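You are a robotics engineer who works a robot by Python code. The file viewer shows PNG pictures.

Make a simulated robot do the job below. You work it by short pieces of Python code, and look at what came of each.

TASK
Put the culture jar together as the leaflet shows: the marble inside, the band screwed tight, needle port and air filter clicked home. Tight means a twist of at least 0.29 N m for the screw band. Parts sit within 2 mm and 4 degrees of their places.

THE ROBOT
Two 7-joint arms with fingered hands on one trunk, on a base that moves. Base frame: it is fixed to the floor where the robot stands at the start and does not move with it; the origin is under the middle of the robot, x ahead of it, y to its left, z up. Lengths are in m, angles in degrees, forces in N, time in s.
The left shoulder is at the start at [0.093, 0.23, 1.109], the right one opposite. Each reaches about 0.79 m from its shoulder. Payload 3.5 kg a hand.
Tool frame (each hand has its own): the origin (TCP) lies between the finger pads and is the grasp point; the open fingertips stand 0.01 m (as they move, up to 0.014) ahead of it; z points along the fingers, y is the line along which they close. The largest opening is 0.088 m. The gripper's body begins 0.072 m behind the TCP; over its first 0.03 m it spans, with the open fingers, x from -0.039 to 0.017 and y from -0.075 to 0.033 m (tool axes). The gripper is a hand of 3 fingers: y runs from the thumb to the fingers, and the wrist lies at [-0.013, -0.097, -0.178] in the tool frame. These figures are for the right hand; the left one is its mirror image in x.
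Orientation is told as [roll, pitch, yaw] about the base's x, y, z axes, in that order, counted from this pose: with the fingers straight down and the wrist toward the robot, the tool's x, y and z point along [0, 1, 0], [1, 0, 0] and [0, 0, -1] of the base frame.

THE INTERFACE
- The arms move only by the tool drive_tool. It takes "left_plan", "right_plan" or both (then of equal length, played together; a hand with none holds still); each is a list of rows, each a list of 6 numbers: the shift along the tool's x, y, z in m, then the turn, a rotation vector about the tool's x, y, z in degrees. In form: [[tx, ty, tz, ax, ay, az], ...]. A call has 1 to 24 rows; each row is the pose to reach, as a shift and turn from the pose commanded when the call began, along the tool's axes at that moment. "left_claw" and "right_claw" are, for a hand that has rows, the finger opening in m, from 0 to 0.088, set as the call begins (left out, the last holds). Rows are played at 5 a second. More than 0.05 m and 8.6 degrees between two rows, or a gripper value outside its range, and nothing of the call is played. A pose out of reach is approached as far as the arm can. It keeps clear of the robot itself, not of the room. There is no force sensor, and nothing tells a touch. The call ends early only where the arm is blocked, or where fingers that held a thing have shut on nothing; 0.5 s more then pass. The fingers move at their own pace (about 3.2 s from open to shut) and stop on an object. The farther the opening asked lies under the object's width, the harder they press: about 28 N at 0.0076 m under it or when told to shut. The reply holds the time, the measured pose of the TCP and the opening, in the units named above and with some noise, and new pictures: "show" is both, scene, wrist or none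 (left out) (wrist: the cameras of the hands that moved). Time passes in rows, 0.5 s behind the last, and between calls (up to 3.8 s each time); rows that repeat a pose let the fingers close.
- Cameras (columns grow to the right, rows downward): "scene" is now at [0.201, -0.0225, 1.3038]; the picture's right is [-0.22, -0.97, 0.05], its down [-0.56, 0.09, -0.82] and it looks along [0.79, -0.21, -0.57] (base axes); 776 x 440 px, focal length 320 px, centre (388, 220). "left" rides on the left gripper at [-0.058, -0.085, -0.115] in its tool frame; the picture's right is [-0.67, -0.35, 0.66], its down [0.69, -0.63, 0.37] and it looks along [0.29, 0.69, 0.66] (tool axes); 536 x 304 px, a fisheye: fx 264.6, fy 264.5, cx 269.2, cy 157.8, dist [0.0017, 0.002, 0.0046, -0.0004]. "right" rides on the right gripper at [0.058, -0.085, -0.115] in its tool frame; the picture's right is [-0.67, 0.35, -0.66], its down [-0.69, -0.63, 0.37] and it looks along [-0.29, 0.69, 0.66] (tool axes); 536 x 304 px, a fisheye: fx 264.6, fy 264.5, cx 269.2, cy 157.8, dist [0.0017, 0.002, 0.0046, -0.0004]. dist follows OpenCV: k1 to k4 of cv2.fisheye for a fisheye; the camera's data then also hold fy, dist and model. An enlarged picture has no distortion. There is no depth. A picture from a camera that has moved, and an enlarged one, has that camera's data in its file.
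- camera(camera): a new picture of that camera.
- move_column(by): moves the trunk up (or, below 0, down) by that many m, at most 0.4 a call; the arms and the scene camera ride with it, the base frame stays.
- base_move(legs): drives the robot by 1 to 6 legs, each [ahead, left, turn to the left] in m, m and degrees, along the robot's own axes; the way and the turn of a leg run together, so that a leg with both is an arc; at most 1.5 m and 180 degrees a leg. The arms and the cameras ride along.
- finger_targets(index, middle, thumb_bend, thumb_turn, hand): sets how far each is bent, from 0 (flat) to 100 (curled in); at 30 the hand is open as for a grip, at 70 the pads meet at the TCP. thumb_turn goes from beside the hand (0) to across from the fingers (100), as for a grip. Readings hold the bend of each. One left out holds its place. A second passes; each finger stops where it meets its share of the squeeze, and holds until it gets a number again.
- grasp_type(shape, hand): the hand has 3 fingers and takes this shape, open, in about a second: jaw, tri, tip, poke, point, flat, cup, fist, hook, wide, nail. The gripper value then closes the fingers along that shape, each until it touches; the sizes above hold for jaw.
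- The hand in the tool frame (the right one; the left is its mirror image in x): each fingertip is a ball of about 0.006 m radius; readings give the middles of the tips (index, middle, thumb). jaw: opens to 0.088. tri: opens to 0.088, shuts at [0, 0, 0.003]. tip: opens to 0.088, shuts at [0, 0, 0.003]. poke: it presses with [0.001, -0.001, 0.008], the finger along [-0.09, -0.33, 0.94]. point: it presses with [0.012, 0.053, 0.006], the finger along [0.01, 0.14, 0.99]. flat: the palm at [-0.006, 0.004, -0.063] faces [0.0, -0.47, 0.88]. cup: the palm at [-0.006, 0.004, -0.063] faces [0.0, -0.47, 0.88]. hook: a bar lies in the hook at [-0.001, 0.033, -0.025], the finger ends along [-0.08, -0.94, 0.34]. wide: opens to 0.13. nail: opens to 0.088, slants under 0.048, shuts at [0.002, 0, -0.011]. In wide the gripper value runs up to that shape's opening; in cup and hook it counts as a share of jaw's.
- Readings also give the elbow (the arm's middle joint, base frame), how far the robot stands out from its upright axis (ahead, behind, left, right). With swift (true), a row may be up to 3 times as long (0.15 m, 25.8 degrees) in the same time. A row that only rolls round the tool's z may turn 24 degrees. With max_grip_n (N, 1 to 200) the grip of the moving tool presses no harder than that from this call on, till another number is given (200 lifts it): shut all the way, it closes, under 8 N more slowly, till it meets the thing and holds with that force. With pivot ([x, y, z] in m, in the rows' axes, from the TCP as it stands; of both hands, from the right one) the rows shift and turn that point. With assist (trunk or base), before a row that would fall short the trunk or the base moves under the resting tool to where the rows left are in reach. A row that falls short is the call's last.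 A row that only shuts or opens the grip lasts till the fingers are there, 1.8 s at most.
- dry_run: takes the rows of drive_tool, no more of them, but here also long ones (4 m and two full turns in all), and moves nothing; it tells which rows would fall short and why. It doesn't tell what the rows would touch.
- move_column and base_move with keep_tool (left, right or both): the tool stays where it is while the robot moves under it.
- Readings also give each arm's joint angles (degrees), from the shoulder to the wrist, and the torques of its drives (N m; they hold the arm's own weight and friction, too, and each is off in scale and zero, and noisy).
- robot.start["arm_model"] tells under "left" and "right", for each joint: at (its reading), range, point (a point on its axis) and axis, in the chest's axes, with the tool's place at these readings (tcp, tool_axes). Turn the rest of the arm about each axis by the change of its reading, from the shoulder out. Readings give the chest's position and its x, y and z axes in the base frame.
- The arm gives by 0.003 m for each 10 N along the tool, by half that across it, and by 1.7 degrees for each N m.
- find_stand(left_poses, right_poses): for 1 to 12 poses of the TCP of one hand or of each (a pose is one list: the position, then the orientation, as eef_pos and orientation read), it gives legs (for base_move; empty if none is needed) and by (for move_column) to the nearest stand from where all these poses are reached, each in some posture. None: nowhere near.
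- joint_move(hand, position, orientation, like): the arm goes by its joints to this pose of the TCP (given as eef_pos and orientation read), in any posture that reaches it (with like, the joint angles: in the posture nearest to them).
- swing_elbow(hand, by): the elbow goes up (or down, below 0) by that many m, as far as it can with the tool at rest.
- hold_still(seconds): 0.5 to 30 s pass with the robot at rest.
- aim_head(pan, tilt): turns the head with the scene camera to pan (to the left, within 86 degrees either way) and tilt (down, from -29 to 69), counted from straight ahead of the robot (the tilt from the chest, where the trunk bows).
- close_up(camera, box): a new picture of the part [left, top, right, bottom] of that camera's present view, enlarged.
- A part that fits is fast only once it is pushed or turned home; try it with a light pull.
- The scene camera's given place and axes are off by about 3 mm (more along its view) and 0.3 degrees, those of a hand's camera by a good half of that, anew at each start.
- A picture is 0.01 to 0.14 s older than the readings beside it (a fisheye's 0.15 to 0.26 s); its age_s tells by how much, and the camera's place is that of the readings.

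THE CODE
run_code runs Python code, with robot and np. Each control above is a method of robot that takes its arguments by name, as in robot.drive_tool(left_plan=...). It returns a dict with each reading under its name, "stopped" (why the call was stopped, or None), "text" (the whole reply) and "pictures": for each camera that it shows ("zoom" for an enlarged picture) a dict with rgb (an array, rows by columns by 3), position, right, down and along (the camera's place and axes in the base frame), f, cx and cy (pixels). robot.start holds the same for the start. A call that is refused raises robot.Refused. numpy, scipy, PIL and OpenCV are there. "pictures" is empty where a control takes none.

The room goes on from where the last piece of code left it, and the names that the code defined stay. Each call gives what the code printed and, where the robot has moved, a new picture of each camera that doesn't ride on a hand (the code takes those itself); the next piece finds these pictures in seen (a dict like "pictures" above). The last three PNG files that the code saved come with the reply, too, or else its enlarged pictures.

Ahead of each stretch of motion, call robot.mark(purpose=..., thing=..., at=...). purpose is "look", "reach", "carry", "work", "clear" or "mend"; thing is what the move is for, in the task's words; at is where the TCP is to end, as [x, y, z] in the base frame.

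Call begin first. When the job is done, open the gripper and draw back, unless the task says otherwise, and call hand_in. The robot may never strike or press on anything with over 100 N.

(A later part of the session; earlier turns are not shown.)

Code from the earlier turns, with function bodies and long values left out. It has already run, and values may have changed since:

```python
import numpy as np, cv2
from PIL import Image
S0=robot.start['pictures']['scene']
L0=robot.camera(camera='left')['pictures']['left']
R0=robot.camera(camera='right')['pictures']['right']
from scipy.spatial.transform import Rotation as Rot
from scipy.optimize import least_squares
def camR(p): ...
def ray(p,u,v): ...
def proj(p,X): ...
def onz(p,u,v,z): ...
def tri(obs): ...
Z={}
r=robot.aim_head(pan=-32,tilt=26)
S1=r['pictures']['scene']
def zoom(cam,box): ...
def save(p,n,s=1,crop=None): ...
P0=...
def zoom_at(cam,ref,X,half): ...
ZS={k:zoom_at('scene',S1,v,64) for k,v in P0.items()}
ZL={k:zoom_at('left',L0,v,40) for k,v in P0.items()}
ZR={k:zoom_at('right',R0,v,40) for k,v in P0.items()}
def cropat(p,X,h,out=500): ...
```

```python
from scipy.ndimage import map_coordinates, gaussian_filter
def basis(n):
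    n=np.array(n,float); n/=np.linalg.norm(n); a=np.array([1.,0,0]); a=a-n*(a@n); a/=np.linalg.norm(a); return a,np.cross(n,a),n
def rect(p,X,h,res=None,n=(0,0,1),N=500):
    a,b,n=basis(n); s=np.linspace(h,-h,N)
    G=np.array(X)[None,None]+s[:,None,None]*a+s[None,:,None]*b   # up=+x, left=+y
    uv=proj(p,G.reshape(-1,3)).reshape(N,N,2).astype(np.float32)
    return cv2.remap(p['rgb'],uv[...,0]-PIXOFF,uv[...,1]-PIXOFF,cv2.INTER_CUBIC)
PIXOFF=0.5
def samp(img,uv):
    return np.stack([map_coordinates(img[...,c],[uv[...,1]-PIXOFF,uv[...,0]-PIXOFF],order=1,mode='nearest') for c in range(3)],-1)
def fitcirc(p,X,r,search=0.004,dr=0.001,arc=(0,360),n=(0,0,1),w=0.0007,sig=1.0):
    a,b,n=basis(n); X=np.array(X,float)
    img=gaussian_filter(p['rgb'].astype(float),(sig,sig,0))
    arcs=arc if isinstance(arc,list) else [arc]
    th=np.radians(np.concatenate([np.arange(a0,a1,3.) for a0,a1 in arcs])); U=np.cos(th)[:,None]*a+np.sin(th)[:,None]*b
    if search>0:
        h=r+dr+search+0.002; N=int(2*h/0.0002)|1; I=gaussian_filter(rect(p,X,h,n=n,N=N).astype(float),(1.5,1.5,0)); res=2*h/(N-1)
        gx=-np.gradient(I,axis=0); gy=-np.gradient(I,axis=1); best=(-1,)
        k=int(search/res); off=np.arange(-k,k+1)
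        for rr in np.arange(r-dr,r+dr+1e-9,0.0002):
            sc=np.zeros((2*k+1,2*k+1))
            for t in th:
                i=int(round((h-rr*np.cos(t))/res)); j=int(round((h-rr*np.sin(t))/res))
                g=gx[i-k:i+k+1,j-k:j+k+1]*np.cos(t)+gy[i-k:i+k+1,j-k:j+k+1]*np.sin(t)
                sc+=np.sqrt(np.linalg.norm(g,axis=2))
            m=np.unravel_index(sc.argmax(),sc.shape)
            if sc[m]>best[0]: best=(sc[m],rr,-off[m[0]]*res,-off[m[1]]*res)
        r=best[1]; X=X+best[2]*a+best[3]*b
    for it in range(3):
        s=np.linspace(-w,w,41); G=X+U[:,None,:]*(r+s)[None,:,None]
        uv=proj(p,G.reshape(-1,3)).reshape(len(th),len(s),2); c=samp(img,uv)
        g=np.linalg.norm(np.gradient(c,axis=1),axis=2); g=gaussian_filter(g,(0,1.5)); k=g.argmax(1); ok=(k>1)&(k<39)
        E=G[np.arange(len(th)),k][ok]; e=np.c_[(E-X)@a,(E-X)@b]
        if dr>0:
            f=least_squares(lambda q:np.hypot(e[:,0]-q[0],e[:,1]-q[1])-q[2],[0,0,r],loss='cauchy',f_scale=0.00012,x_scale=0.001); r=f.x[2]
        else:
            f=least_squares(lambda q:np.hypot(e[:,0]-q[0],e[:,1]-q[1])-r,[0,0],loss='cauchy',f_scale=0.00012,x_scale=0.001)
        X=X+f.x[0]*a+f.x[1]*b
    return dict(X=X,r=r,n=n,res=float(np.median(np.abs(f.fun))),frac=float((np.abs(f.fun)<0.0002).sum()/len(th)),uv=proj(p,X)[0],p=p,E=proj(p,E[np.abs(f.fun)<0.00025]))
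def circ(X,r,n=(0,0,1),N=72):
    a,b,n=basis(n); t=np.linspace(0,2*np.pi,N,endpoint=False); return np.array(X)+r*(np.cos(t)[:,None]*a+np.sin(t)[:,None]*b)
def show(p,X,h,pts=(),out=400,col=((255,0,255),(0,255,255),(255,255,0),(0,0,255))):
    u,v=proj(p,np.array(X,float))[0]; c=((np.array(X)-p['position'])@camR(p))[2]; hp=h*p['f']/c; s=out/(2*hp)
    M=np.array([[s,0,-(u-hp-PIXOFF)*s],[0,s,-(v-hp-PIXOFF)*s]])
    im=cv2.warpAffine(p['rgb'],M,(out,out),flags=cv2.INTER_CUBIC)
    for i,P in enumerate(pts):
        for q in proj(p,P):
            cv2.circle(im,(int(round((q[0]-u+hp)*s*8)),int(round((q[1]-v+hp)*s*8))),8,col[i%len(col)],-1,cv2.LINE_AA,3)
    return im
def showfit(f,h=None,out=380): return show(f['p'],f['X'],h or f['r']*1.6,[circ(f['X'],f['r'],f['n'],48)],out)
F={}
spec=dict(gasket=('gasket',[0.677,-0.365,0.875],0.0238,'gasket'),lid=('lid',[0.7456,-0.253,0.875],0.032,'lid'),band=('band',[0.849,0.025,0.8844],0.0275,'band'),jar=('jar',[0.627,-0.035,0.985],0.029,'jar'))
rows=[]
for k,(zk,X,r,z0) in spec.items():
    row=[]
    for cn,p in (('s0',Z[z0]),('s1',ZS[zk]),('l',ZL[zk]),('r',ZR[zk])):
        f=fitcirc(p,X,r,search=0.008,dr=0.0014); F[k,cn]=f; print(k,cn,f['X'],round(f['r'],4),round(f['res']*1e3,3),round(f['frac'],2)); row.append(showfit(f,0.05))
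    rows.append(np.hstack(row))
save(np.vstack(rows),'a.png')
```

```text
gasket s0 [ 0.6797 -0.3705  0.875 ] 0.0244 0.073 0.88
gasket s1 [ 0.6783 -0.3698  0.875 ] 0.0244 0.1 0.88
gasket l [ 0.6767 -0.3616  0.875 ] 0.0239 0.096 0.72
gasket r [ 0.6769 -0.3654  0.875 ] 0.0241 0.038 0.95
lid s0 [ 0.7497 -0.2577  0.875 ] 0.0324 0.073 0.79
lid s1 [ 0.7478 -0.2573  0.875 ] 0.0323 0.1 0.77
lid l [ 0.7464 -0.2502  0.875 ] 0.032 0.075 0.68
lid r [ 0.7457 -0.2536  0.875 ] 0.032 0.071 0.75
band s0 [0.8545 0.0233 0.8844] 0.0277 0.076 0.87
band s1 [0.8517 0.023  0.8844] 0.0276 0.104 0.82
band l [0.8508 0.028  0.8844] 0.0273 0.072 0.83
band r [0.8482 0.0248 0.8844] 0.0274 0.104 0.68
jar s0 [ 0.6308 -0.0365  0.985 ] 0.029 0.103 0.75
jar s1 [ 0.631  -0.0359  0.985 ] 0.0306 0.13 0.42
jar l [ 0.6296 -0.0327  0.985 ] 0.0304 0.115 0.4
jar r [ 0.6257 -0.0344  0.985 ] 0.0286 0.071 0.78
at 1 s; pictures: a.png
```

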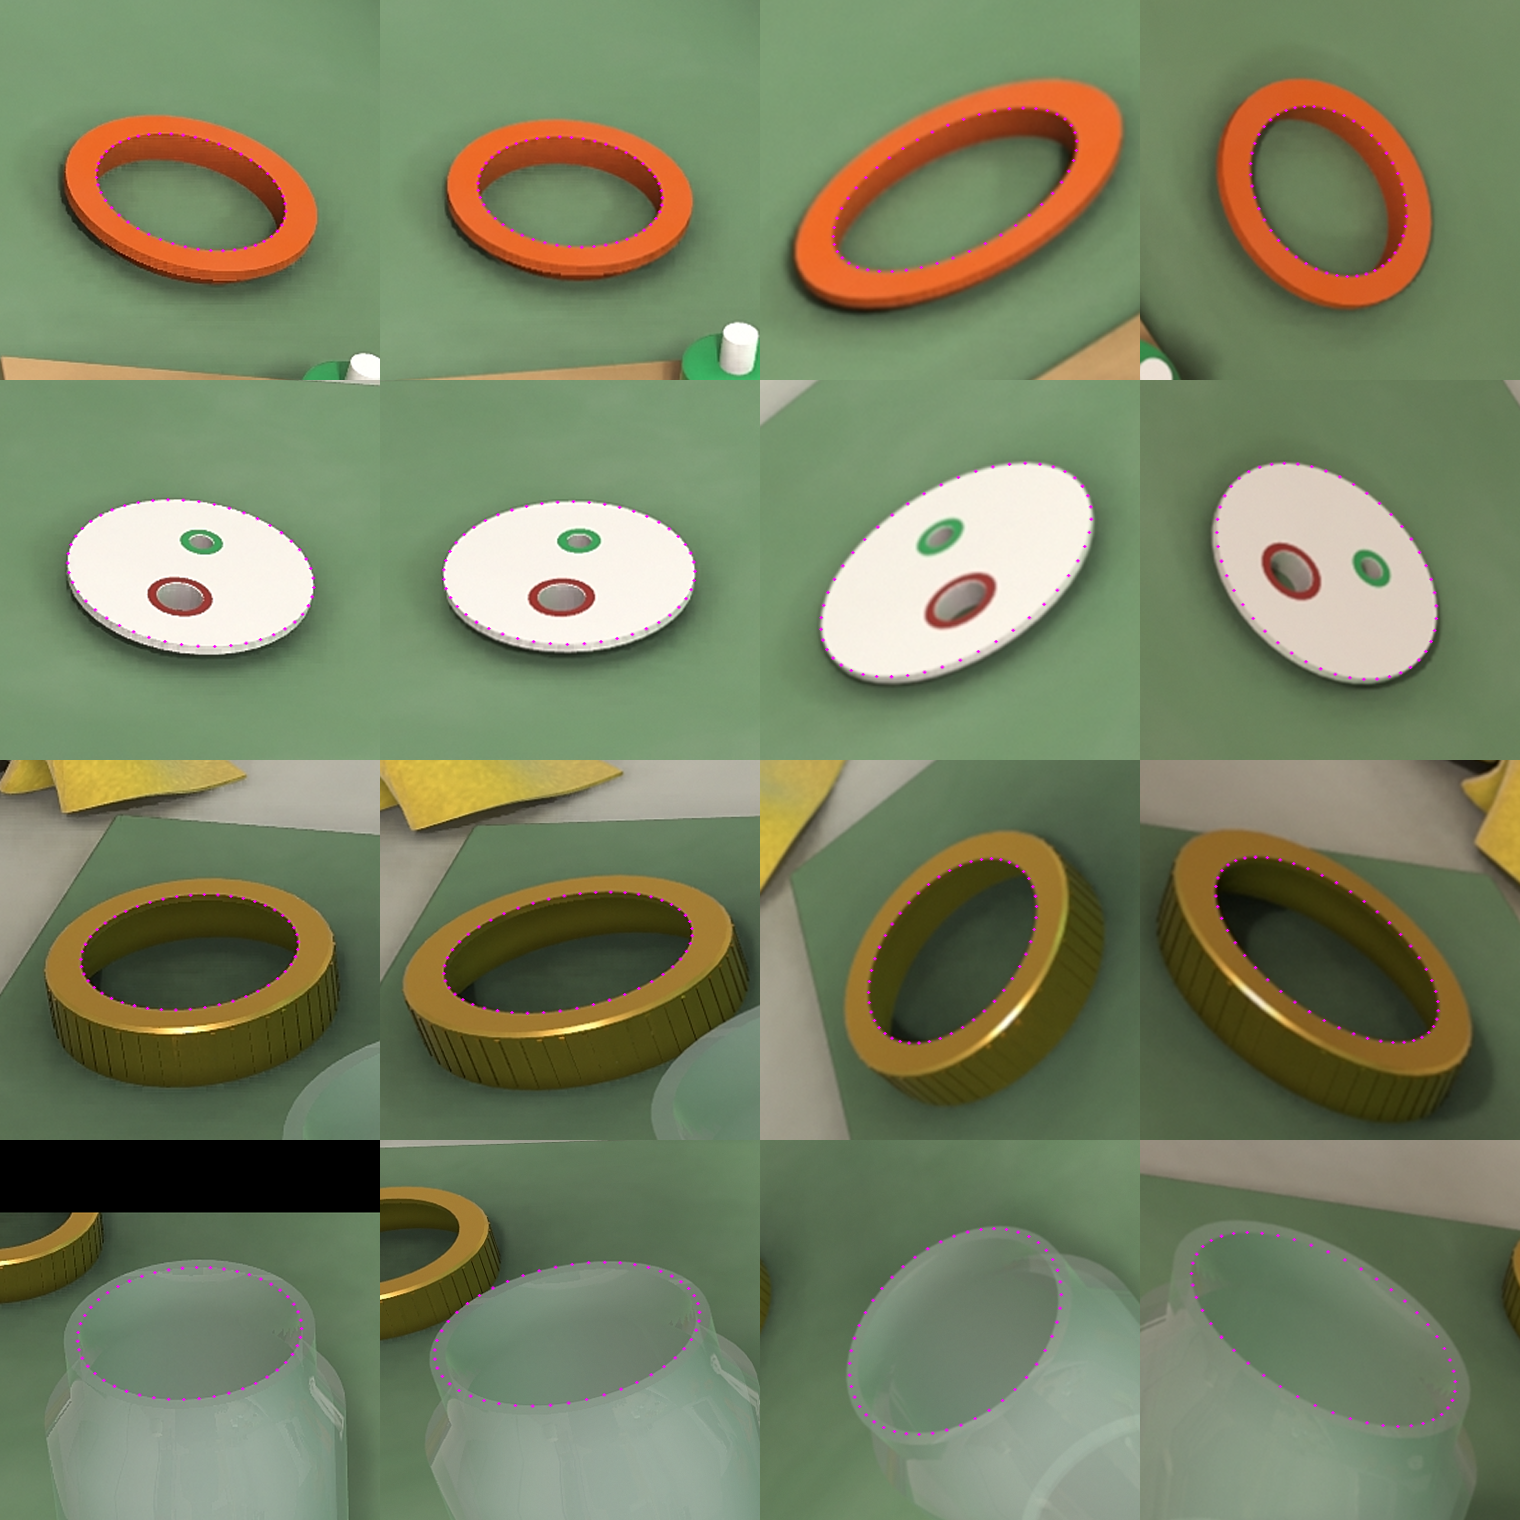

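```python
def fitsphere(p,X,r,search=0.007):
    n=p['position']-np.array(X); return fitcirc(p,X,r,search=search,dr=0.001,n=n/np.linalg.norm(n))
spec=dict(jar=('jar',[0.627,-0.035,0.985],0.0287,'jar',0.0004),port=('port',[0.5895,-0.308,0.887],0.009,'tray',0.0005),ftop=('filt',[0.578,-0.3514,0.9066],0.004,'tray',0.0004),marble=('marble',P0['marble'],0.008,'tray',0),
 lidred=('lid',[0.734,-0.247,0.875],0.0083,'lid',0.0004),lidgreen=('lid',[0.758,-0.261,0.875],0.0056,'lid',0.0004))
rows=[]
for k,(zk,X,r,z0,dr) in spec.items():
    row=[]
    for cn,p in (('s0',Z[z0]),('s1',ZS[zk]),('l',ZL[zk]),('r',ZR[zk])):
        f=fitcirc(p,X,r,search=0.007,dr=dr) if k!='marble' else fitsphere(p,X,r)
        F[k,cn]=f; print(k,cn,f['X'],round(f['r'],4),round(f['res']*1e3,3),round(f['frac'],2)); row.append(showfit(f,max(0.018,1.5*r),250))
    rows.append(np.vstack(row))
save(np.hstack(rows),'a.png')
save(zoom('left',[400,220,536,304]),'b.png'); save(zoom('right',[0,190,120,304]),'c.png')
```

```text
jar s0 [ 0.6308 -0.0365  0.985 ] 0.029 0.103 0.75
jar s1 [ 0.6292 -0.0365  0.985 ] 0.0289 0.101 0.85
jar l [ 0.6278 -0.0325  0.985 ] 0.0286 0.053 0.93
jar r [ 0.6257 -0.0344  0.985 ] 0.0286 0.069 0.8
port s0 [ 0.5919 -0.3126  0.887 ] 0.0095 0.069 0.87
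port s1 [ 0.5907 -0.3122  0.887 ] 0.0095 0.045 0.89
port l [ 0.59   -0.3048  0.887 ] 0.0093 0.131 0.62
port r [ 0.5898 -0.309   0.887 ] 0.0094 0.07 0.78
ftop s0 [ 0.5791 -0.3559  0.9066] 0.0041 0.064 0.78
ftop s1 [ 0.578  -0.3552  0.9066] 0.0041 0.07 0.82
ftop l [ 0.5773 -0.3474  0.9066] 0.0042 0.168 0.56
ftop r [ 0.5772 -0.3515  0.9066] 0.0041 0.066 0.81
marble s0 [ 0.5634 -0.3966  0.8875] 0.0075 0.064 0.84
marble s1 [ 0.5629 -0.3967  0.887 ] 0.0075 0.067 0.93
marble l [ 0.5645 -0.3913  0.8837] 0.0071 0.18 0.44
marble r [ 0.5638 -0.3943  0.8858] 0.0075 0.067 0.97
lidred s0 [ 0.7392 -0.2513  0.875 ] 0.0084 0.038 0.88
lidred s1 [ 0.7374 -0.2509  0.875 ] 0.0084 0.068 0.97
lidred l [ 0.7361 -0.244   0.875 ] 0.0082 0.081 0.81
lidred r [ 0.7353 -0.2473  0.875 ] 0.0083 0.044 0.97
lidgreen s0 [ 0.7615 -0.2648  0.875 ] 0.0057 0.052 0.93
lidgreen s1 [ 0.7597 -0.2643  0.875 ] 0.0057 0.04 0.94
lidgreen l [ 0.758  -0.2572  0.875 ] 0.0055 0.107 0.71
lidgreen r [ 0.7574 -0.2603  0.875 ] 0.0056 0.04 0.91
at 1 s; pictures: a.png, b.png, c.png
```

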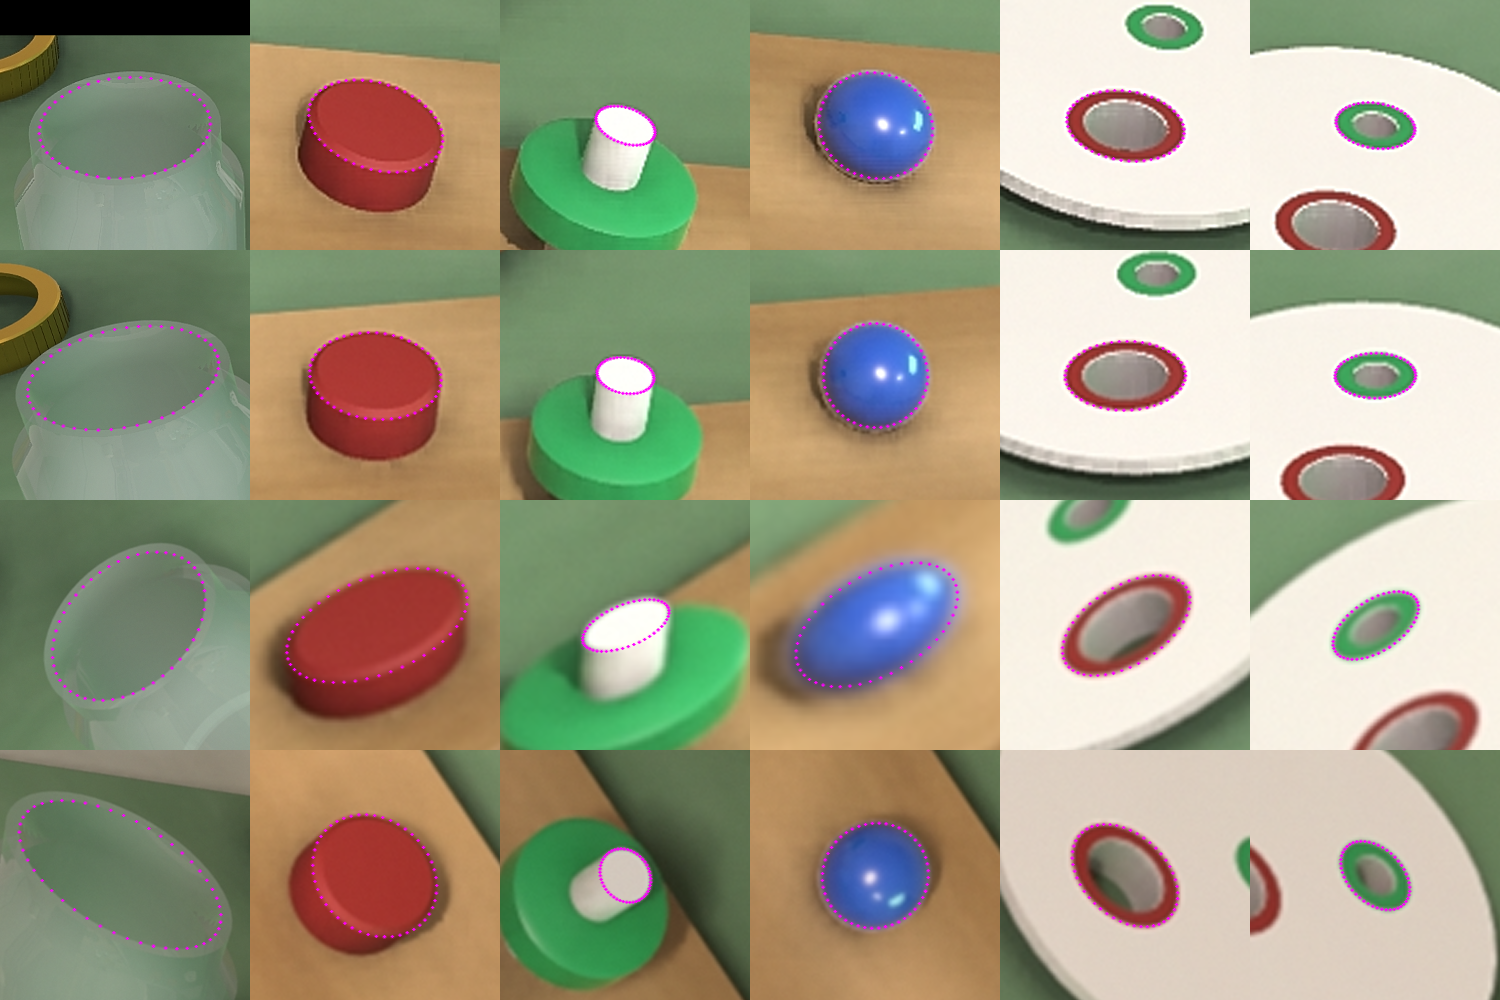

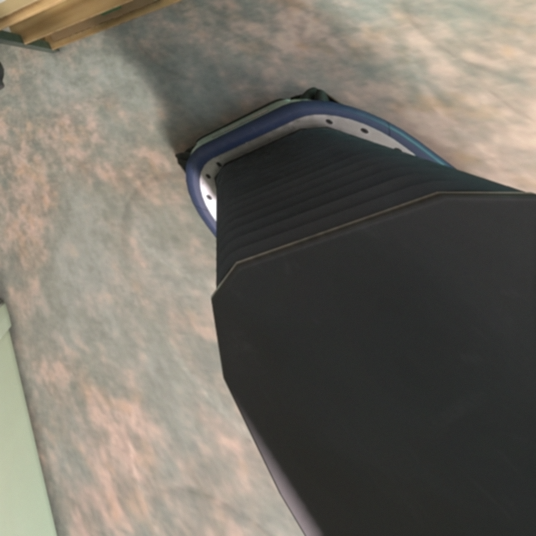

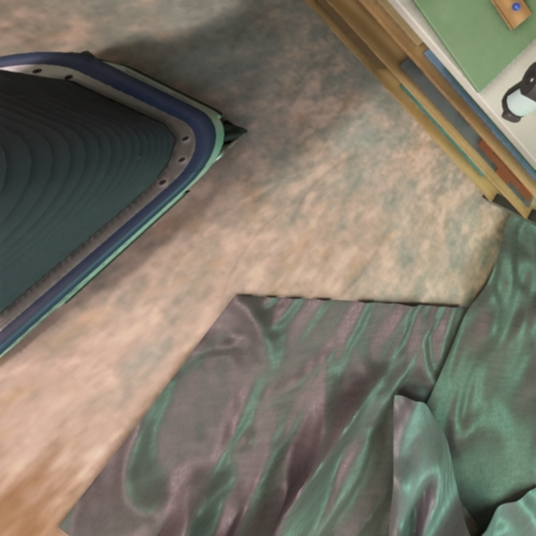

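```python
zb=zoom('left',[400,220,536,304]); zc=zoom('right',[0,190,120,304])
print('base FR corner',tri([(zb,315,88),(zc,246,131)]), 'FL',tri([(zb,176,156),(zc,87,52)]))
print('table front edge',onz(S0,92,345,0.857),onz(S0,776,354,0.857),onz(S1,0,397,0.857),onz(S1,672,251,0.857))
print('table back edge',onz(S0,300,170,0.857),onz(S0,630,180,0.857))
print('leaflet foot',onz(S1,490,258,0.857),onz(S1,629,235,0.857),onz(S1,449,207,0.857))
# leaflet top-left
o,d=ray(S1,487,111); print('leaflet TL ray',[o+d*t for t in (0.55,0.6,0.65,0.7)])
# shelf edge: two planes
def plane(p,a,b):
    o,d1=ray(p,*a);o,d2=ray(p,*b);n=np.cross(d1,d2);n/=np.linalg.norm(n);return n,n@o
print('shelf rays L',ray(L0,190/2,118/2),'R',ray(R0,970/2,305/2),ray(R0,808/2,2/2),'S',ray(S0,776,10),ray(S0,590,0))
# profile scan: r,z score maps about each part's axis (scene view)
def profile(f,rs,dzs,arc):
    p=f['p']; img=gaussian_filter(p['rgb'].astype(float),(0.8,0.8,0)); X=f['X']
    a0=np.degrees(np.arctan2(*(p['position']-X)[[1,0]])); th=np.radians(a0+np.arange(arc[0],arc[1],2.)); U=np.c_[np.cos(th),np.sin(th),0*th]
    sc=np.zeros((len(rs),len(dzs)))
    for i,r in enumerate(rs):
        for j,dz in enumerate(dzs):
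            c1=samp(img,proj(p,X+[0,0,dz]+U*(r+0.0003)));c2=samp(img,proj(p,X+[0,0,dz]+U*(r-0.0003)))
            sc[i,j]=np.mean(np.sqrt(np.linalg.norm(c1-c2,axis=1)))**2
    from scipy.ndimage import maximum_filter
    m=(sc==maximum_filter(sc,size=(15,7))); L=sorted([(round(sc[i,j],1),round(rs[i]*1e3,1),round(dzs[j]*1e3,1)) for i,j in zip(*np.nonzero(m))],reverse=True)
    return [tuple(map(float,l)) for l in L[:5]]
for cn in ('s1','r'):
    print(cn)
    print('gasket near',profile(F['gasket',cn],np.arange(.025,.034,.0002),np.arange(-.013,.001,.0002),(-80,80)))
    print('gasket far in',profile(F['gasket',cn],np.arange(.023,.0255,.0002),np.arange(-.013,.001,.0002),(120,240)))
    print('lid near',profile(F['lid',cn],np.arange(.031,.034,.0002),np.arange(-.006,.001,.0002),(-80,80)))
    print('band near',profile(F['band',cn],np.arange(.035,.040,.0002),np.arange(-.028,.001,.0002),(-85,45)))
    print('port near',profile(F['port',cn],np.arange(.009,.010,.0001),np.arange(-.012,.001,.0002),(-85,85)))
    print('filt near',profile(F['ftop',cn],np.arange(.0035,.013,.0002),np.arange(-.036,.001,.0002),(-85,85)))
    print('red hole',profile(F['lidred',cn],np.arange(.005,.007,.0001),np.arange(-.013,.001,.0002),(120,240)))
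    print('green hole',profile(F['lidgreen',cn],np.arange(.002,.004,.0001),np.arange(-.001,.001,.0002),(0,360)))
print('jar',profile(F['jar','s0'],np.arange(.035,.043,.0002),np.arange(-.128,-.108,.0002),(-85,85)))
print('jar rim',profile(F['jar','s0'],np.arange(.030,.034,.0001),np.arange(-.001,.001,.0002),(0,360)))
print('jar shoulder',profile(F['jar','s0'],np.arange(.037,.043,.0002),np.arange(-.045,-.015,.0004),(90,130)))
```

```text
base FR corner (array([ 0.2119, -0.19  ,  0.0339]), [0.001, 0.001]) FL (array([0.2105, 0.1936, 0.0173]), [0.0014, 0.0014])
table front edge [0.5744 0.322  0.857 ] [ 0.3509 -0.7331  0.857 ] [0.5519 0.2072 0.857 ] [ 0.2932 -0.9899  0.857 ]
table back edge [1.1294 0.0178 0.857 ] [ 0.9254 -1.0223  0.857 ]
leaflet foot [ 0.4712 -0.5385  0.857 ] [ 0.3772 -0.9483  0.857 ] [ 0.6573 -0.5808  0.857 ]
leaflet TL ray [array([ 0.5268, -0.4581,  1.1567]), array([ 0.5576, -0.4953,  1.1436]), array([ 0.5885, -0.5324,  1.1305]), array([ 0.6193, -0.5695,  1.1174])]
shelf rays L (array([ 0.3183, -0.0181,  1.3059]), array([0.9259, 0.3763, 0.0322])) R (array([ 0.3093, -0.2692,  1.3084]), array([ 0.7423, -0.6695,  0.0274])) (array([ 0.3093, -0.2692,  1.3084]), array([ 0.9894, -0.1433,  0.0242])) S (array([ 0.201 , -0.0225,  1.3038]), array([ 0.524 , -0.8515,  0.0176])) (array([ 0.201 , -0.0225,  1.3038]), array([ 0.7607, -0.6488,  0.0194]))
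s1
gasket near [(44.5, 25.0, 0.8), (41.7, 32.0, -3.4), (40.0, 32.4, 0.0), (10.3, 26.2, -12.8), (9.1, 31.0, -10.0)]
gasket far in [(35.5, 24.4, 0.0), (25.8, 24.8, -9.2), (2.2, 23.0, -4.8)]
lid near [(110.1, 32.0, -2.8), (53.8, 32.4, 0.2), (9.1, 33.8, -6.0)]
band near [(63.0, 36.8, -0.8), (17.0, 36.8, -17.6), (8.7, 39.6, -13.6), (4.8, 37.2, -5.8), (4.6, 36.4, -10.4)]
port near [(65.2, 9.4, -8.0), (36.1, 9.7, 0.2), (13.3, 10.0, -3.2), (2.6, 10.0, -12.0)]
filt near [(81.1, 3.9, -9.2), (57.2, 4.3, 0.2), (50.6, 5.1, -27.8), (37.5, 4.3, -5.8), (37.0, 12.3, -16.2)]
red hole [(81.4, 6.3, 0.0), (32.7, 5.0, -9.4), (24.2, 5.0, -8.2), (4.3, 6.9, -4.6)]
green hole [(43.8, 3.4, 0.2), (31.2, 3.9, -1.0)]
r
gasket near [(42.8, 25.0, 0.8), (38.4, 31.6, -3.6), (36.5, 32.2, 0.2), (11.6, 28.6, -12.4), (0.6, 28.4, 0.8)]
gasket far in [(30.4, 24.4, -0.4), (24.8, 24.4, -9.2)]
lid near [(84.1, 31.8, -2.8), (45.2, 32.4, 0.6)]
band near [(41.5, 36.6, -0.8), (11.3, 36.6, -17.4), (2.3, 37.4, -7.6), (2.3, 37.2, -8.8), (2.0, 35.0, -10.4)]
port near [(54.8, 9.4, -7.8), (31.8, 9.5, 0.2)]
filt near [(79.9, 3.9, -9.0), (44.8, 4.3, 0.6), (38.4, 12.1, -16.0), (33.3, 12.5, -9.8), (28.8, 4.3, -3.8)]
red hole [(61.2, 6.1, 0.2), (27.4, 5.0, -13.0), (24.4, 5.0, -7.6), (16.4, 5.0, -11.4), (6.1, 6.8, -6.6)]
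green hole [(33.7, 3.4, 0.2), (25.3, 3.9, -1.0)]
jar [(15.2, 40.8, -117.2), (13.5, 35.2, -116.0), (13.1, 39.4, -119.0), (13.1, 37.6, -113.2), (9.6, 37.0, -121.8)]
jar rim [(17.2, 32.6, 0.0), (4.5, 30.0, 0.8), (2.2, 30.0, -0.8)]
jar shoulder [(26.4, 41.0, -40.6), (25.7, 40.2, -25.8), (13.3, 37.4, -40.6), (13.0, 40.6, -45.0), (6.3, 37.6, -29.8)]
at 1 s; pictures: 042_zoom.png, 043_zoom.png
```

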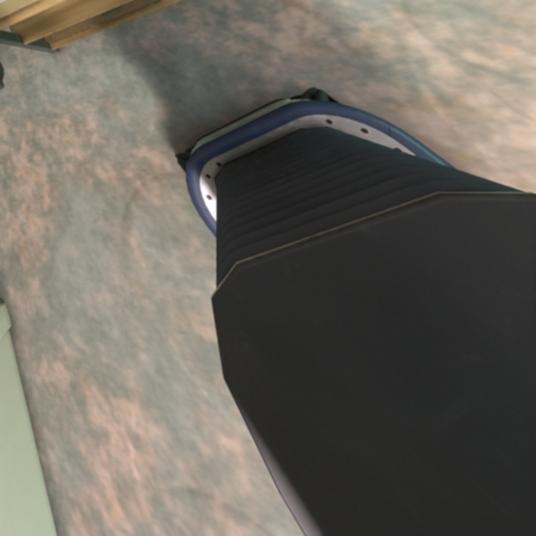

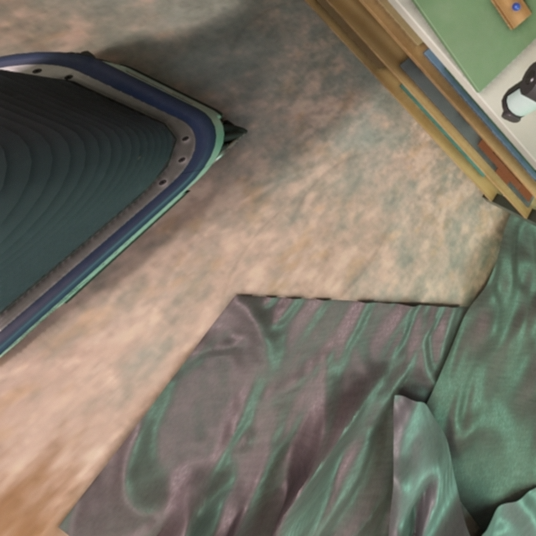

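```python
R0T=np.array([[0,1,0],[1,0,0],[0,0,-1.]]).T
def rpy2R(o): return Rot.from_euler('xyz',o,degrees=True).as_matrix()@R0T
def R2rpy(R): return Rot.from_matrix(R@R0T.T).as_euler('xyz',degrees=True)
def Ry(yaw): return rpy2R([0,0,yaw])
def sideR(phi,tilt):
    p,t=np.radians([phi,tilt]); z=np.array([np.cos(p)*np.cos(t),np.sin(p)*np.cos(t),-np.sin(t)]); y=np.array([-np.sin(p),np.cos(p),0]); return np.c_[np.cross(y,z),y,z]
AM=robot.start['arm_model']
def fk(h,q,cp,cA):
    m=AM[h]; R=np.eye(3); t=np.zeros(3); pts=[];axs=[]
    for i in range(7):
        a=np.array(m['axis'][i]);a=a/np.linalg.norm(a);p=np.array(m['point'][i]); pts.append(R@p+t);axs.append(R@a)
        Ri=Rot.from_rotvec(a*np.radians(q[i]-m['at'][i])).as_matrix(); t=t+R@(p-Ri@p); R=R@Ri
    C=np.array(cA).T; cp=np.array(cp)
    return cp+C@(R@np.array(m['tcp'])+t),C@R@np.array(m['tool_axes']).T,cp+np.array(pts)@C.T,np.array(axs)@C.T
def jac(h,q,cp,cA):
    p,R,P,A=fk(h,q,cp,cA); return np.vstack([np.cross(A,p-P).T,A.T])
def ik(h,q,pt,Rt,cp,cA,it=40):
    q=np.array(q,float); rg=np.array(AM[h]['range'])
    for i in range(it):
        p,R,P,A=fk(h,q,cp,cA); e=np.r_[pt-p,0.2*Rot.from_matrix(Rt@R.T).as_rotvec()]
        if np.linalg.norm(e)<2e-4: break
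        J=np.vstack([np.cross(A,p-P).T,0.2*A.T]); w=np.clip(np.minimum(q-rg[:,0],rg[:,1]-q)/25,0.05,1)
        dq=w*(J.T@np.linalg.solve((J*w)@J.T+1e-5*np.eye(6),e)); q=np.clip(q+np.clip(np.degrees(dq),-8,8),rg[:,0],rg[:,1])
    return q,np.linalg.norm(e),P
st=robot.start
for h in('left','right'): print(fk(h,st[h+'_joint angles'],st['chest position'],st['chest axes'])[0],st[h+'_eef_pos'])
rp=[[0.564,-0.394,0.888,0,0,0],[0.677,-0.365,0.877,0,0,20],[0.746,-0.253,0.877,0,0,30],[0.849,0.026,0.878,0,0,30],[0.849,0.026,1.02,0,0,30],[0.627,-0.035,0.985,0,0,80],[0.627,-0.035,0.985,0,0,-30],[0.59,-0.309,0.888,0,0,30]]
lp=[[0.627,-0.035,0.915]+list(R2rpy(sideR(-70,20)))]
print(robot.find_stand(left_poses=lp,right_poses=rp)['text'])
print(robot.dry_run(right_plan=[[0,0.1,0.2,0,0,0]]))
```

```text
[0.4005 0.0408 1.1931] [0.4037, 0.039, 1.1917]
[ 0.3926 -0.3269  1.1955] [0.3953, -0.3284, 1.1927]
legs: [[0.225, 0.15, 0.0]]
by: 0.0
{'stopped': None, 'text': 'every row is in reach\nright fingertips at the last pose, as now bent (base frame): [[0.544, -0.322, 0.993], [0.545, -0.336, 0.992], [0.445, -0.327, 0.994]]', 'every row is in reach': '', 'right fingertips at the last pose, as now bent (base frame)': [[0.544, -0.322, 0.993], [0.545, -0.336, 0.992], [0.445, -0.327, 0.994]], 'pictures': {}}
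at 1 s; pictures: scene
```

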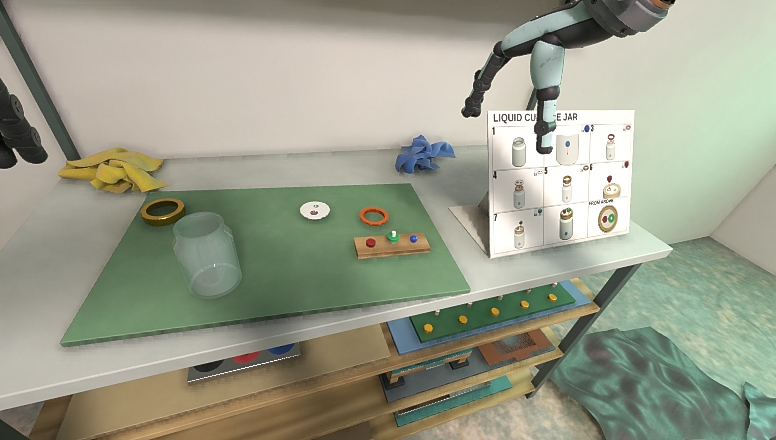

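```python
for p in rp+[[0.849,0.026,0.878,0,0,15],[0.849,0.026,0.878,0,0,45]]: print(p,robot.find_stand(right_poses=[p])['text'].replace('\n',' '))
print(robot.find_stand(left_poses=lp)['text'])
from scipy.spatial.transform import Slerp
def simpath(h,q,wps,cp,cA,verbose=True,n=15):
    p,R,_,_=fk(h,q,cp,cA)
    for name,pt,Rt in wps:
        sl=Slerp([0,1],Rot.from_matrix([R,Rt])); em=0
        for s in np.linspace(0,1,n)[1:]:
            q,e,P=ik(h,q,p+(np.array(pt)-p)*s,sl(s).as_matrix(),cp,cA); em=max(em,e)
        p,R=np.array(pt),Rt
        if verbose: print(' ',name,np.round(q),'err',round(em,4),'elbow',P[3].round(2),'wrist',P[5].round(2))
    return q
J0=np.array([0.627,-0.035,0.985])
for b in ([0.18,0.06],[0.2,0.12]):
    print(b); cp=np.array(st['chest position'])+[b[0],b[1],0]; cA=st['chest axes']
    simpath('right',st['right_joint angles'],[('marble',[0.564,-0.394,0.888],Ry(0)),('jar',J0,Ry(50)),('gasket',[0.677,-0.365,0.877],Ry(10)),('jar',J0,Ry(70)),('band',[0.849,0.026,0.878],Ry(30)),('band up',[0.8,0.026,1.02],Ry(30)),('jar',J0,Ry(110)),('jar',J0,Ry(40)),('jar',J0,Ry(-40)),('port',[0.59,-0.309,0.888],Ry(10))],cp,cA)
    simpath('left',st['left_joint angles'],[('pre',[0.59,0.07,0.96],sideR(-70,20)),('hold',[0.627,-0.035,0.915],sideR(-70,20))],cp,cA)
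```

```text
[0.564, -0.394, 0.888, 0, 0, 0] legs: [] by: 0.0
[0.677, -0.365, 0.877, 0, 0, 20] legs: [[0.075, 0.0, 0.0]] by: 0.0
[0.746, -0.253, 0.877, 0, 0, 30] legs: [[0.075, 0.0, 0.0]] by: -0.1
[0.849, 0.026, 0.878, 0, 0, 30] legs: [[0.225, 0.15, 0.0]] by: 0.0
[0.849, 0.026, 1.02, 0, 0, 30] legs: [[0.225, 0.15, 0.0]] by: 0.0
[0.627, -0.035, 0.985, 0, 0, 80] legs: [[0.075, 0.075, 0.0]] by: 0.0
[0.627, -0.035, 0.985, 0, 0, -30] legs: [[0.0, 0.0, 15.0]] by: 0.0
[0.59, -0.309, 0.888, 0, 0, 30] legs: [] by: 0.0
[0.849, 0.026, 0.878, 0, 0, 15] legs: [[0.225, 0.075, 0.0]] by: 0.0
[0.849, 0.026, 0.878, 0, 0, 45] legs: [[0.225, 0.075, 0.0]] by: -0.1
legs: []
by: 0.0
[0.18, 0.06]
  marble [ 49. 130. -68. 130.  81. -19.  45.] err 0.0 elbow [ 0.24 -0.43  1.24] wrist [ 0.47 -0.41  1.07]
  jar [ 82.  67. -48. 128. 105. -83.  54.] err 0.0 elbow [ 0.49 -0.39  1.1 ] wrist [ 0.57 -0.12  1.16]
  gasket [ 41. 105. -43. 110.  97. -40.  30.] err 0.0 elbow [ 0.32 -0.47  1.15] wrist [ 0.58 -0.39  1.05]
  jar [ 80.  66. -45. 121. 118. -80.  26.] err 0.0 elbow [ 0.5  -0.38  1.09] wrist [ 0.61 -0.13  1.16]
  band [ 85.  34. -58.  70.  82. -72.  44.] err 0.0 elbow [ 0.57 -0.24  1.04] wrist [ 0.77 -0.03  1.06]
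  band up [ 97.  43. -55.  83.  98. -90.  58.] err 0.0002 elbow [ 0.57 -0.26  1.11] wrist [ 0.72 -0.03  1.2 ]
  jar [  78.   54.  -40.  104.  146. -104.  -10.] err 0.0 elbow [ 0.53 -0.34  1.05] wrist [ 0.67 -0.12  1.16]
  jar [ 84.  66. -49. 130. 101. -88.  70.] err 0.0 elbow [ 0.5  -0.38  1.1 ] wrist [ 0.56 -0.11  1.16]
  jar [ 133.   50. -100.  123.  125. -112.  172.] err 0.0002 elbow [ 0.52 -0.25  1.27] wrist [0.54 0.02 1.16]
  port [ 41. 121. -50. 135.  75. -30.  57.] err 0.0041 elbow [ 0.28 -0.45  1.22] wrist [ 0.5  -0.34  1.07]
  pre [  4. -23. -21. 144.  30. -91.  77.] err 0.0396 elbow [0.24 0.17 0.8 ] wrist [0.45 0.19 1.  ]
  hold [  7. -23. -32. 125.   8. -66.  80.] err 0.0136 elbow [0.25 0.17 0.81] wrist [0.48 0.09 0.96]
[0.2, 0.12]
  marble [ 67. 132. -89. 121. 113. -20.   3.] err 0.0 elbow [ 0.23 -0.38  1.22] wrist [ 0.47 -0.41  1.07]
  jar [ 83.  86. -53. 133. 110. -68.  41.] err 0.0 elbow [ 0.45 -0.37  1.14] wrist [ 0.57 -0.12  1.16]
  gasket [ 56. 112. -67. 105. 115. -31.   4.] err 0.0 elbow [ 0.32 -0.4   1.17] wrist [ 0.58 -0.39  1.05]
  jar [ 82.  84. -53. 126. 126. -68.  10.] err 0.0 elbow [ 0.45 -0.37  1.13] wrist [ 0.61 -0.13  1.16]
  band [ 87.  48. -68.  82.  87. -64.  44.] err 0.0 elbow [ 0.57 -0.24  1.07] wrist [ 0.77 -0.03  1.06]
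  band up [101.  57. -65.  94. 103. -80.  55.] err 0.0002 elbow [ 0.56 -0.26  1.15] wrist [ 0.72 -0.03  1.2 ]
  jar [ 79.  71. -47. 110. 153. -96. -23.] err 0.0 elbow [ 0.5  -0.34  1.1 ] wrist [ 0.67 -0.12  1.16]
  jar [ 85.  85. -54. 136. 104. -73.  58.] err 0.0 elbow [ 0.45 -0.37  1.14] wrist [ 0.56 -0.11  1.16]
  jar [ 130.   62.  -98.  133.  123. -115.  172.] err 0.0002 elbow [ 0.52 -0.25  1.26] wrist [0.54 0.02 1.16]
  port [   9.   42.   40.  128.  105. -127.   42.] err 0.0088 elbow [ 0.29 -0.33  0.86] wrist [ 0.5  -0.34  1.07]
  pre [  8. -13. -38. 143.  11. -86.  96.] err 0.0192 elbow [0.27 0.27 0.79] wrist [0.44 0.2  1.01]
  hold [ 16. -16. -44. 118.  -6. -68. 105.] err 0.0002 elbow [0.31 0.25 0.8 ] wrist [0.48 0.09 0.96]
at 1 s; pictures: scene
```

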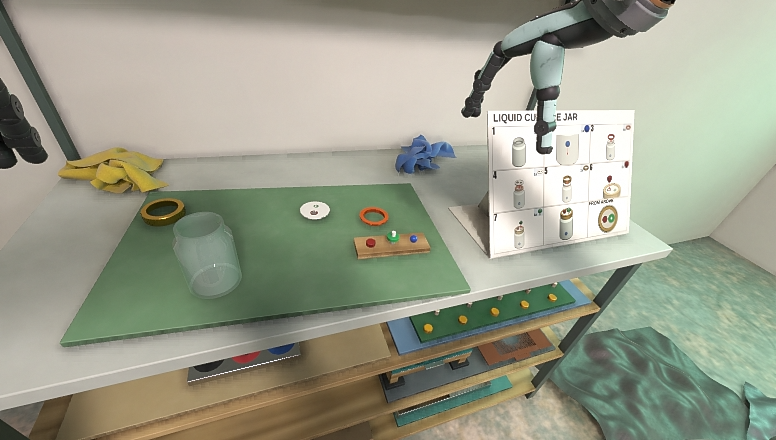

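```python
print('left wall/floor',onz(S0,100,435,0),onz(S0,133,378,0), onz(zb,56,535,0),onz(zb,0,300,0))
Rr=rpy2R(st['right_orientation']); pr=np.array(st['right_eef_pos']); Rl=rpy2R(st['left_orientation']); pl=np.array(st['left_eef_pos'])
tr=pr+np.array(st['right_fingertips'])@Rr.T; tl=pl+np.array(st['left_fingertips'])@Rl.T
def balls(p,T): return [circ(t,0.006,(p['position']-t)/np.linalg.norm(p['position']-t),24) for t in T]
ims=[]
for cam,ref,X,T in (('scene',S1,tr[:2].mean(0),tr),('scene',S1,tr[2],tr),('scene',S1,tl[:2].mean(0),tl),('right',R0,tr[:2].mean(0),tr),('right',R0,tr[2],tr),('left',L0,tl[:2].mean(0),tl)):
    p=zoom_at(cam,ref,X,64 if cam=='scene' else 40); ims.append(show(p,X+[0,0,0.005],0.025,balls(p,T),500))
save(np.vstack([np.hstack(ims[:3]),np.hstack(ims[3:])]),'a.png')
save(zoom('scene',[430,0,700,160]),'b.png',1.5)
```

```text
left wall/floor [0.8923 0.7853 0.    ] [1.0949 0.7567 0.    ] [-0.2965  1.0666  0.    ] [0.0895 0.9895 0.    ]
at 1 s; pictures: a.png, b.png
```

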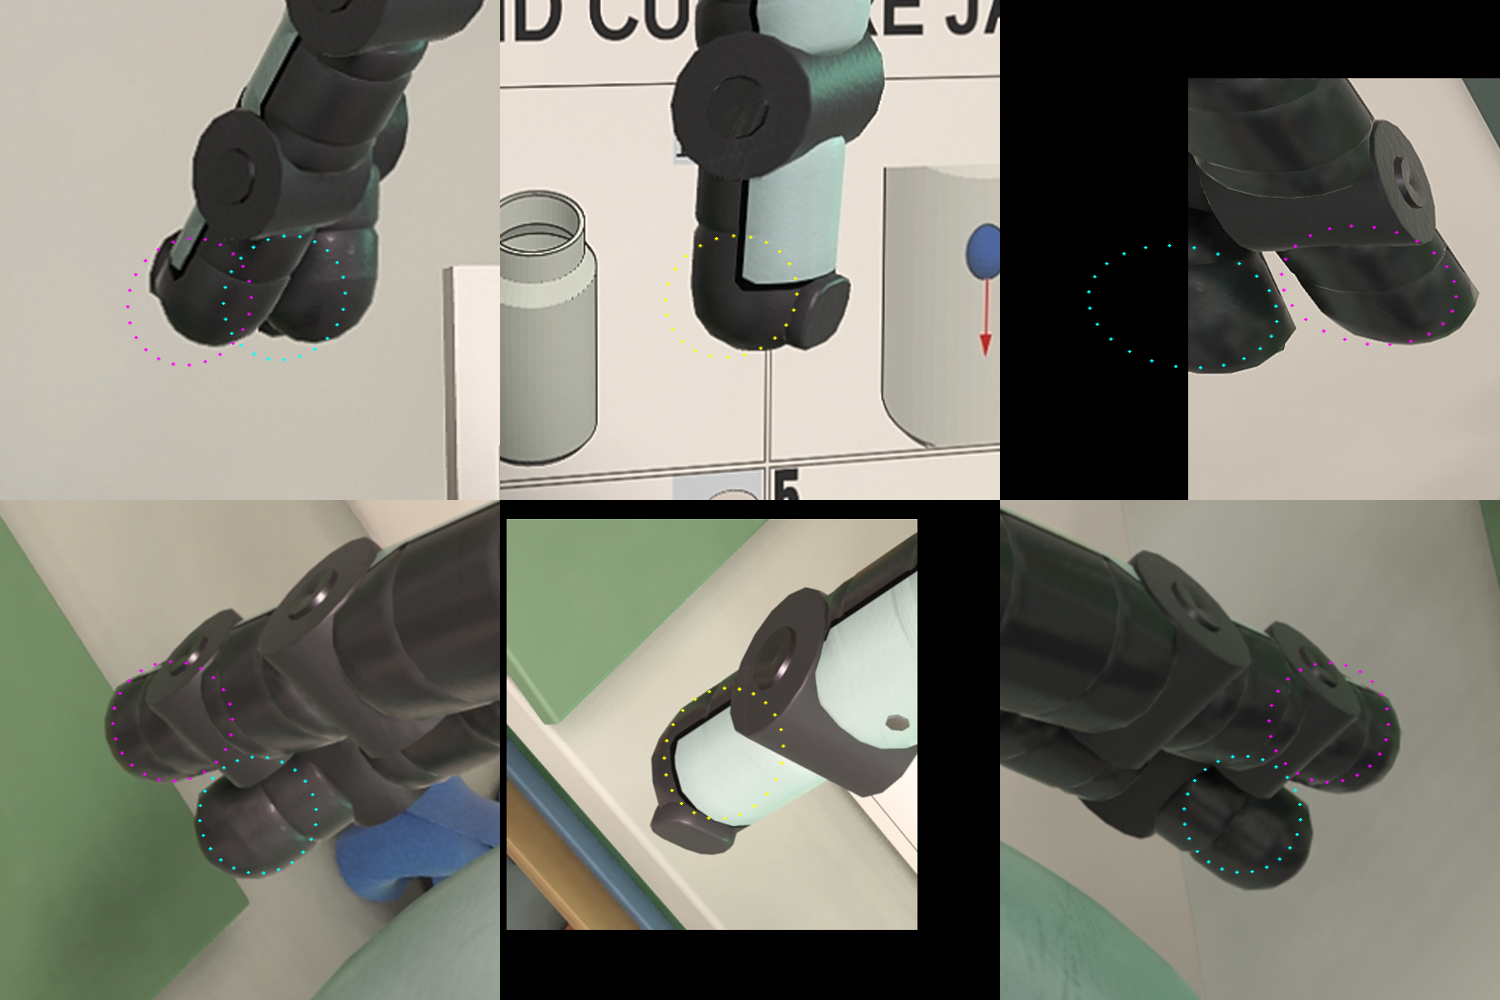

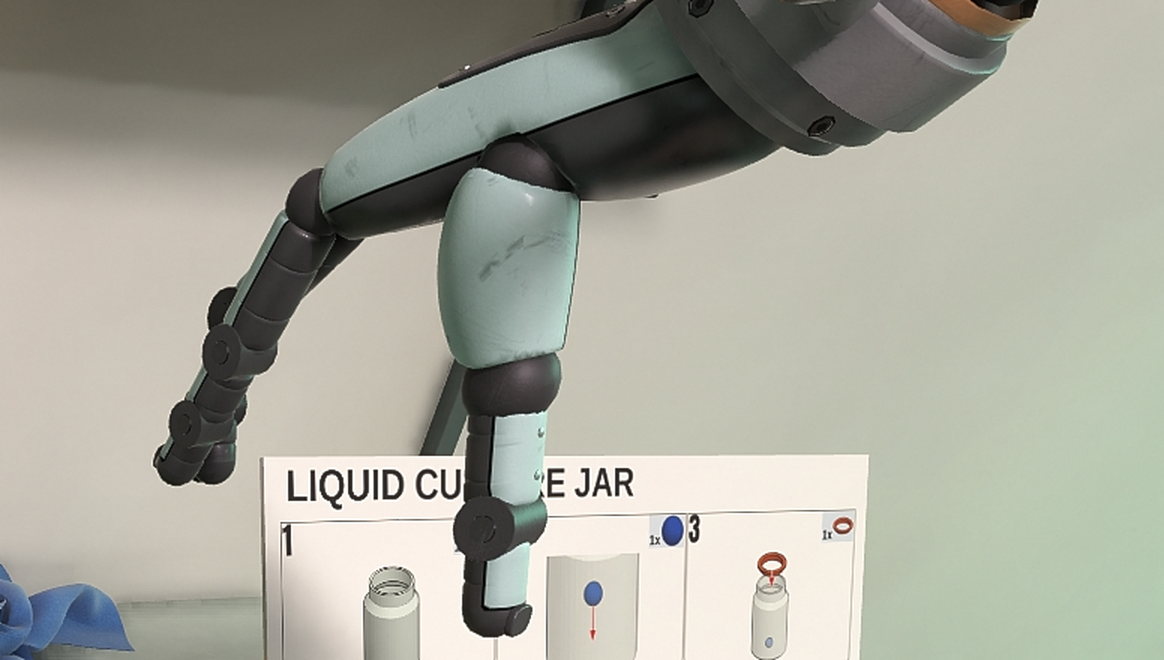

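```python
for a,b in ((L0,ZL['jar']),(R0,ZR['jar'])): print(b['position']-a['position'],np.degrees(Rot.from_matrix(camR(b)@camR(a).T).as_rotvec()))
LOG=[]
def upd(r,quiet=False):
    global S
    S=r; LOG.append({k:v for k,v in r.items() if k not in('pictures','text')})
    if not quiet:
        print('t',r['clock'],'stopped:',r['stopped'])
        for h in('left','right'): print(h,r[h+'_eef_pos'],r[h+'_orientation'],'w',r[h+'_width'],'q',r[h+'_joint angles'],'elb',r[h+'_elbow'],'\n   tips',r[h+'_fingertips'],'tau',r[h+'_joint torques'])
        ex=[k for k in r if k not in robot.start]
        if ex: print({k:r[k] for k in ex})
    return r
robot.mark(purpose='reach',thing='jar and its parts',at=[0.59,-0.228,1.192])
r=upd(robot.base_move(legs=[[0.195,0.10,0]])); print(r['robot x, y, heading'],r['chest position'],r['chest axes'])
S2=r['pictures']['scene']
```

```text
[ 0.     -0.0004  0.0002] [ 0.0529  0.0581 -0.0021]
[ 0.0003 -0.0002 -0.0001] [ 0.0473  0.0613 -0.0016]
t 3.5 stopped: None
left [0.5964, 0.1407, 1.1929] [-0.1, 0.2, 0.3] w 0.0876 q [147.5, 58.1, -79.0, 111.2, 140.4, -112.1, 122.2] elb [0.4639, 0.4346, 1.3303] 
   tips [[-0.0048, 0.0494, 0.002], [0.009, 0.05, 0.0026], [0.0001, -0.0506, 0.0007]] tau [9.66, 2.05, 4.44, -3.92, -0.46, 0.0, 0.04]
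right [0.5895, -0.2275, 1.193] [0.1, 0.1, 0.2] w 0.0875 q [46.7, 142.2, -6.1, 113.2, 153.3, -77.1, 47.1] elb [0.2268, -0.3333, 1.302] 
   tips [[0.0049, 0.0495, 0.002], [-0.009, 0.05, 0.0028], [0.0002, -0.0499, 0.0006]] tau [3.2, 7.37, 3.32, -3.49, -0.2, 0.24, 0.05]
[0.1911, 0.0999, 0.4] [0.2324, 0.0979, 1.0852] [[0.9754, 0.0039, -0.2204], [-0.0039, 1.0, 0.0007], [0.2204, 0.0002, 0.9754]]
at 4 s; pictures: scene
```

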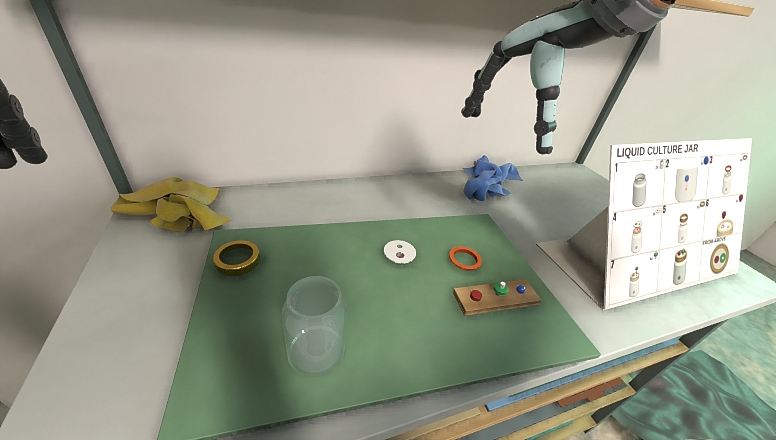

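```python
FE=dict(gasket=([0.677,-0.365,0.875],0.0242),lid=([0.7456,-0.253,0.875],0.0321),band=([0.849,0.025,0.8844],0.0274),jar=([0.627,-0.035,0.985],0.0287),port=([0.5895,-0.308,0.887],0.0094),ftop=([0.578,-0.3514,0.9066],0.0041),marble=([0.564,-0.394,0.886],0.0075),lidred=([0.7355,-0.247,0.875],0.0083),lidgreen=([0.7575,-0.26,0.875],0.0056))
FE={k:[np.array(v[0]),v[1]] for k,v in FE.items()}
OBS=[]
for (k,cn),f in F.items():
    if f['frac']>0.6: OBS.append(dict(cam={'s':'scene','l':'left','r':'right'}[cn[0]],view=cn,k=k,f=f))
FULL={}
def full(cam):
    FULL[cam]=robot.camera(camera=cam)['pictures'][cam]; return FULL[cam]
def zoomX(cam,X,size):
    ref=FULL[cam]; X=np.array(X,float); n=ref['position']-X; uv=proj(ref,circ(X,size,n/np.linalg.norm(n),16))
    W,H=(776,440) if cam=='scene' else (536,304); c=proj(ref,X)[0]
    if not(0<c[0]<W and 0<c[1]<H): return None
    lo=np.maximum(uv.min(0),0); hi=np.minimum(uv.max(0),[W,H])
    return zoom(cam,[lo[0],lo[1],hi[0],hi[1]])
def observe(view,cams,keys,search=0.006):
    rows=[]
    for cam in cams:
        full(cam); row=[]
        for k in keys:
            X,r=FE[k]
            try: p=zoomX(cam,X,r+0.015)
            except robot.Refused as e: print(e); p=None
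            if p is None: row.append(np.zeros((180,180,3),np.uint8)); continue
            try: f=fitcirc(p,X,r,search=search,dr=0.0004) if k!='marble' else fitsphere(p,X,r,search)
            except Exception as e: row.append(np.zeros((180,180,3),np.uint8)); continue
            print(cam,k,f['X'],round(f['r'],4),round(f['frac'],2),p['f']); row.append(showfit(f,r*1.5,180))
            if f['frac']>0.6: OBS.append(dict(cam=cam,view=cam+view,k=k,f=f))
        rows.append(np.hstack(row))
    return np.vstack(rows)
save(observe('2',['scene','left','right'],list(FE)),'a.png')
save(np.hstack([FULL['left']['rgb'],FULL['right']['rgb']]),'b.png',1.4)
```

```text
scene gasket [ 0.6781 -0.3704  0.875 ] 0.0245 0.98 3576.2
scene lid [ 0.7488 -0.2574  0.875 ] 0.0324 0.93 2947.8
scene band [0.8542 0.0242 0.8844] 0.0278 0.97 2911.2
scene jar [ 0.6288 -0.0366  0.985 ] 0.0291 0.97 1911.8
scene port [ 0.5905 -0.3126  0.887 ] 0.0095 0.96 4842.0
scene ftop [ 0.5775 -0.356   0.9066] 0.0041 0.95 5123.8
scene marble [ 0.5629 -0.3959  0.8876] 0.0079 0.79 5123.8
scene lidred [ 0.7382 -0.2511  0.875 ] 0.0085 1.0 5123.8
scene lidgreen [ 0.7605 -0.2646  0.875 ] 0.0058 1.0 5123.8
left lid [ 0.7498 -0.2515  0.875 ] 0.0322 0.86 1003.4
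left band [0.8558 0.0285 0.8844] 0.0277 1.0 1999.5
left jar [ 0.6291 -0.0328  0.985 ] 0.0289 0.89 1065.7
left lidred [ 0.7392 -0.2452  0.875 ] 0.0084 1.0 1999.5
left lidgreen [ 0.7614 -0.2586  0.875 ] 0.0057 1.0 1999.5
right gasket [ 0.6801 -0.3665  0.875 ] 0.0243 0.72 1999.5
right lid [ 0.7499 -0.254   0.875 ] 0.0323 0.78 1999.5
right band [0.854  0.027  0.8844] 0.0277 0.99 1999.5
right jar [ 0.6279 -0.034   0.985 ] 0.0289 0.91 1053.4
right port [ 0.5925 -0.3097  0.887 ] 0.0094 0.72 1999.5
right ftop [ 0.5797 -0.3527  0.9066] 0.0041 0.93 1999.5
right lidred [ 0.7393 -0.2477  0.875 ] 0.0084 1.0 1999.5
right lidgreen [ 0.7616 -0.2609  0.875 ] 0.0057 1.0 1999.5
at 4 s; pictures: a.png, b.png
```

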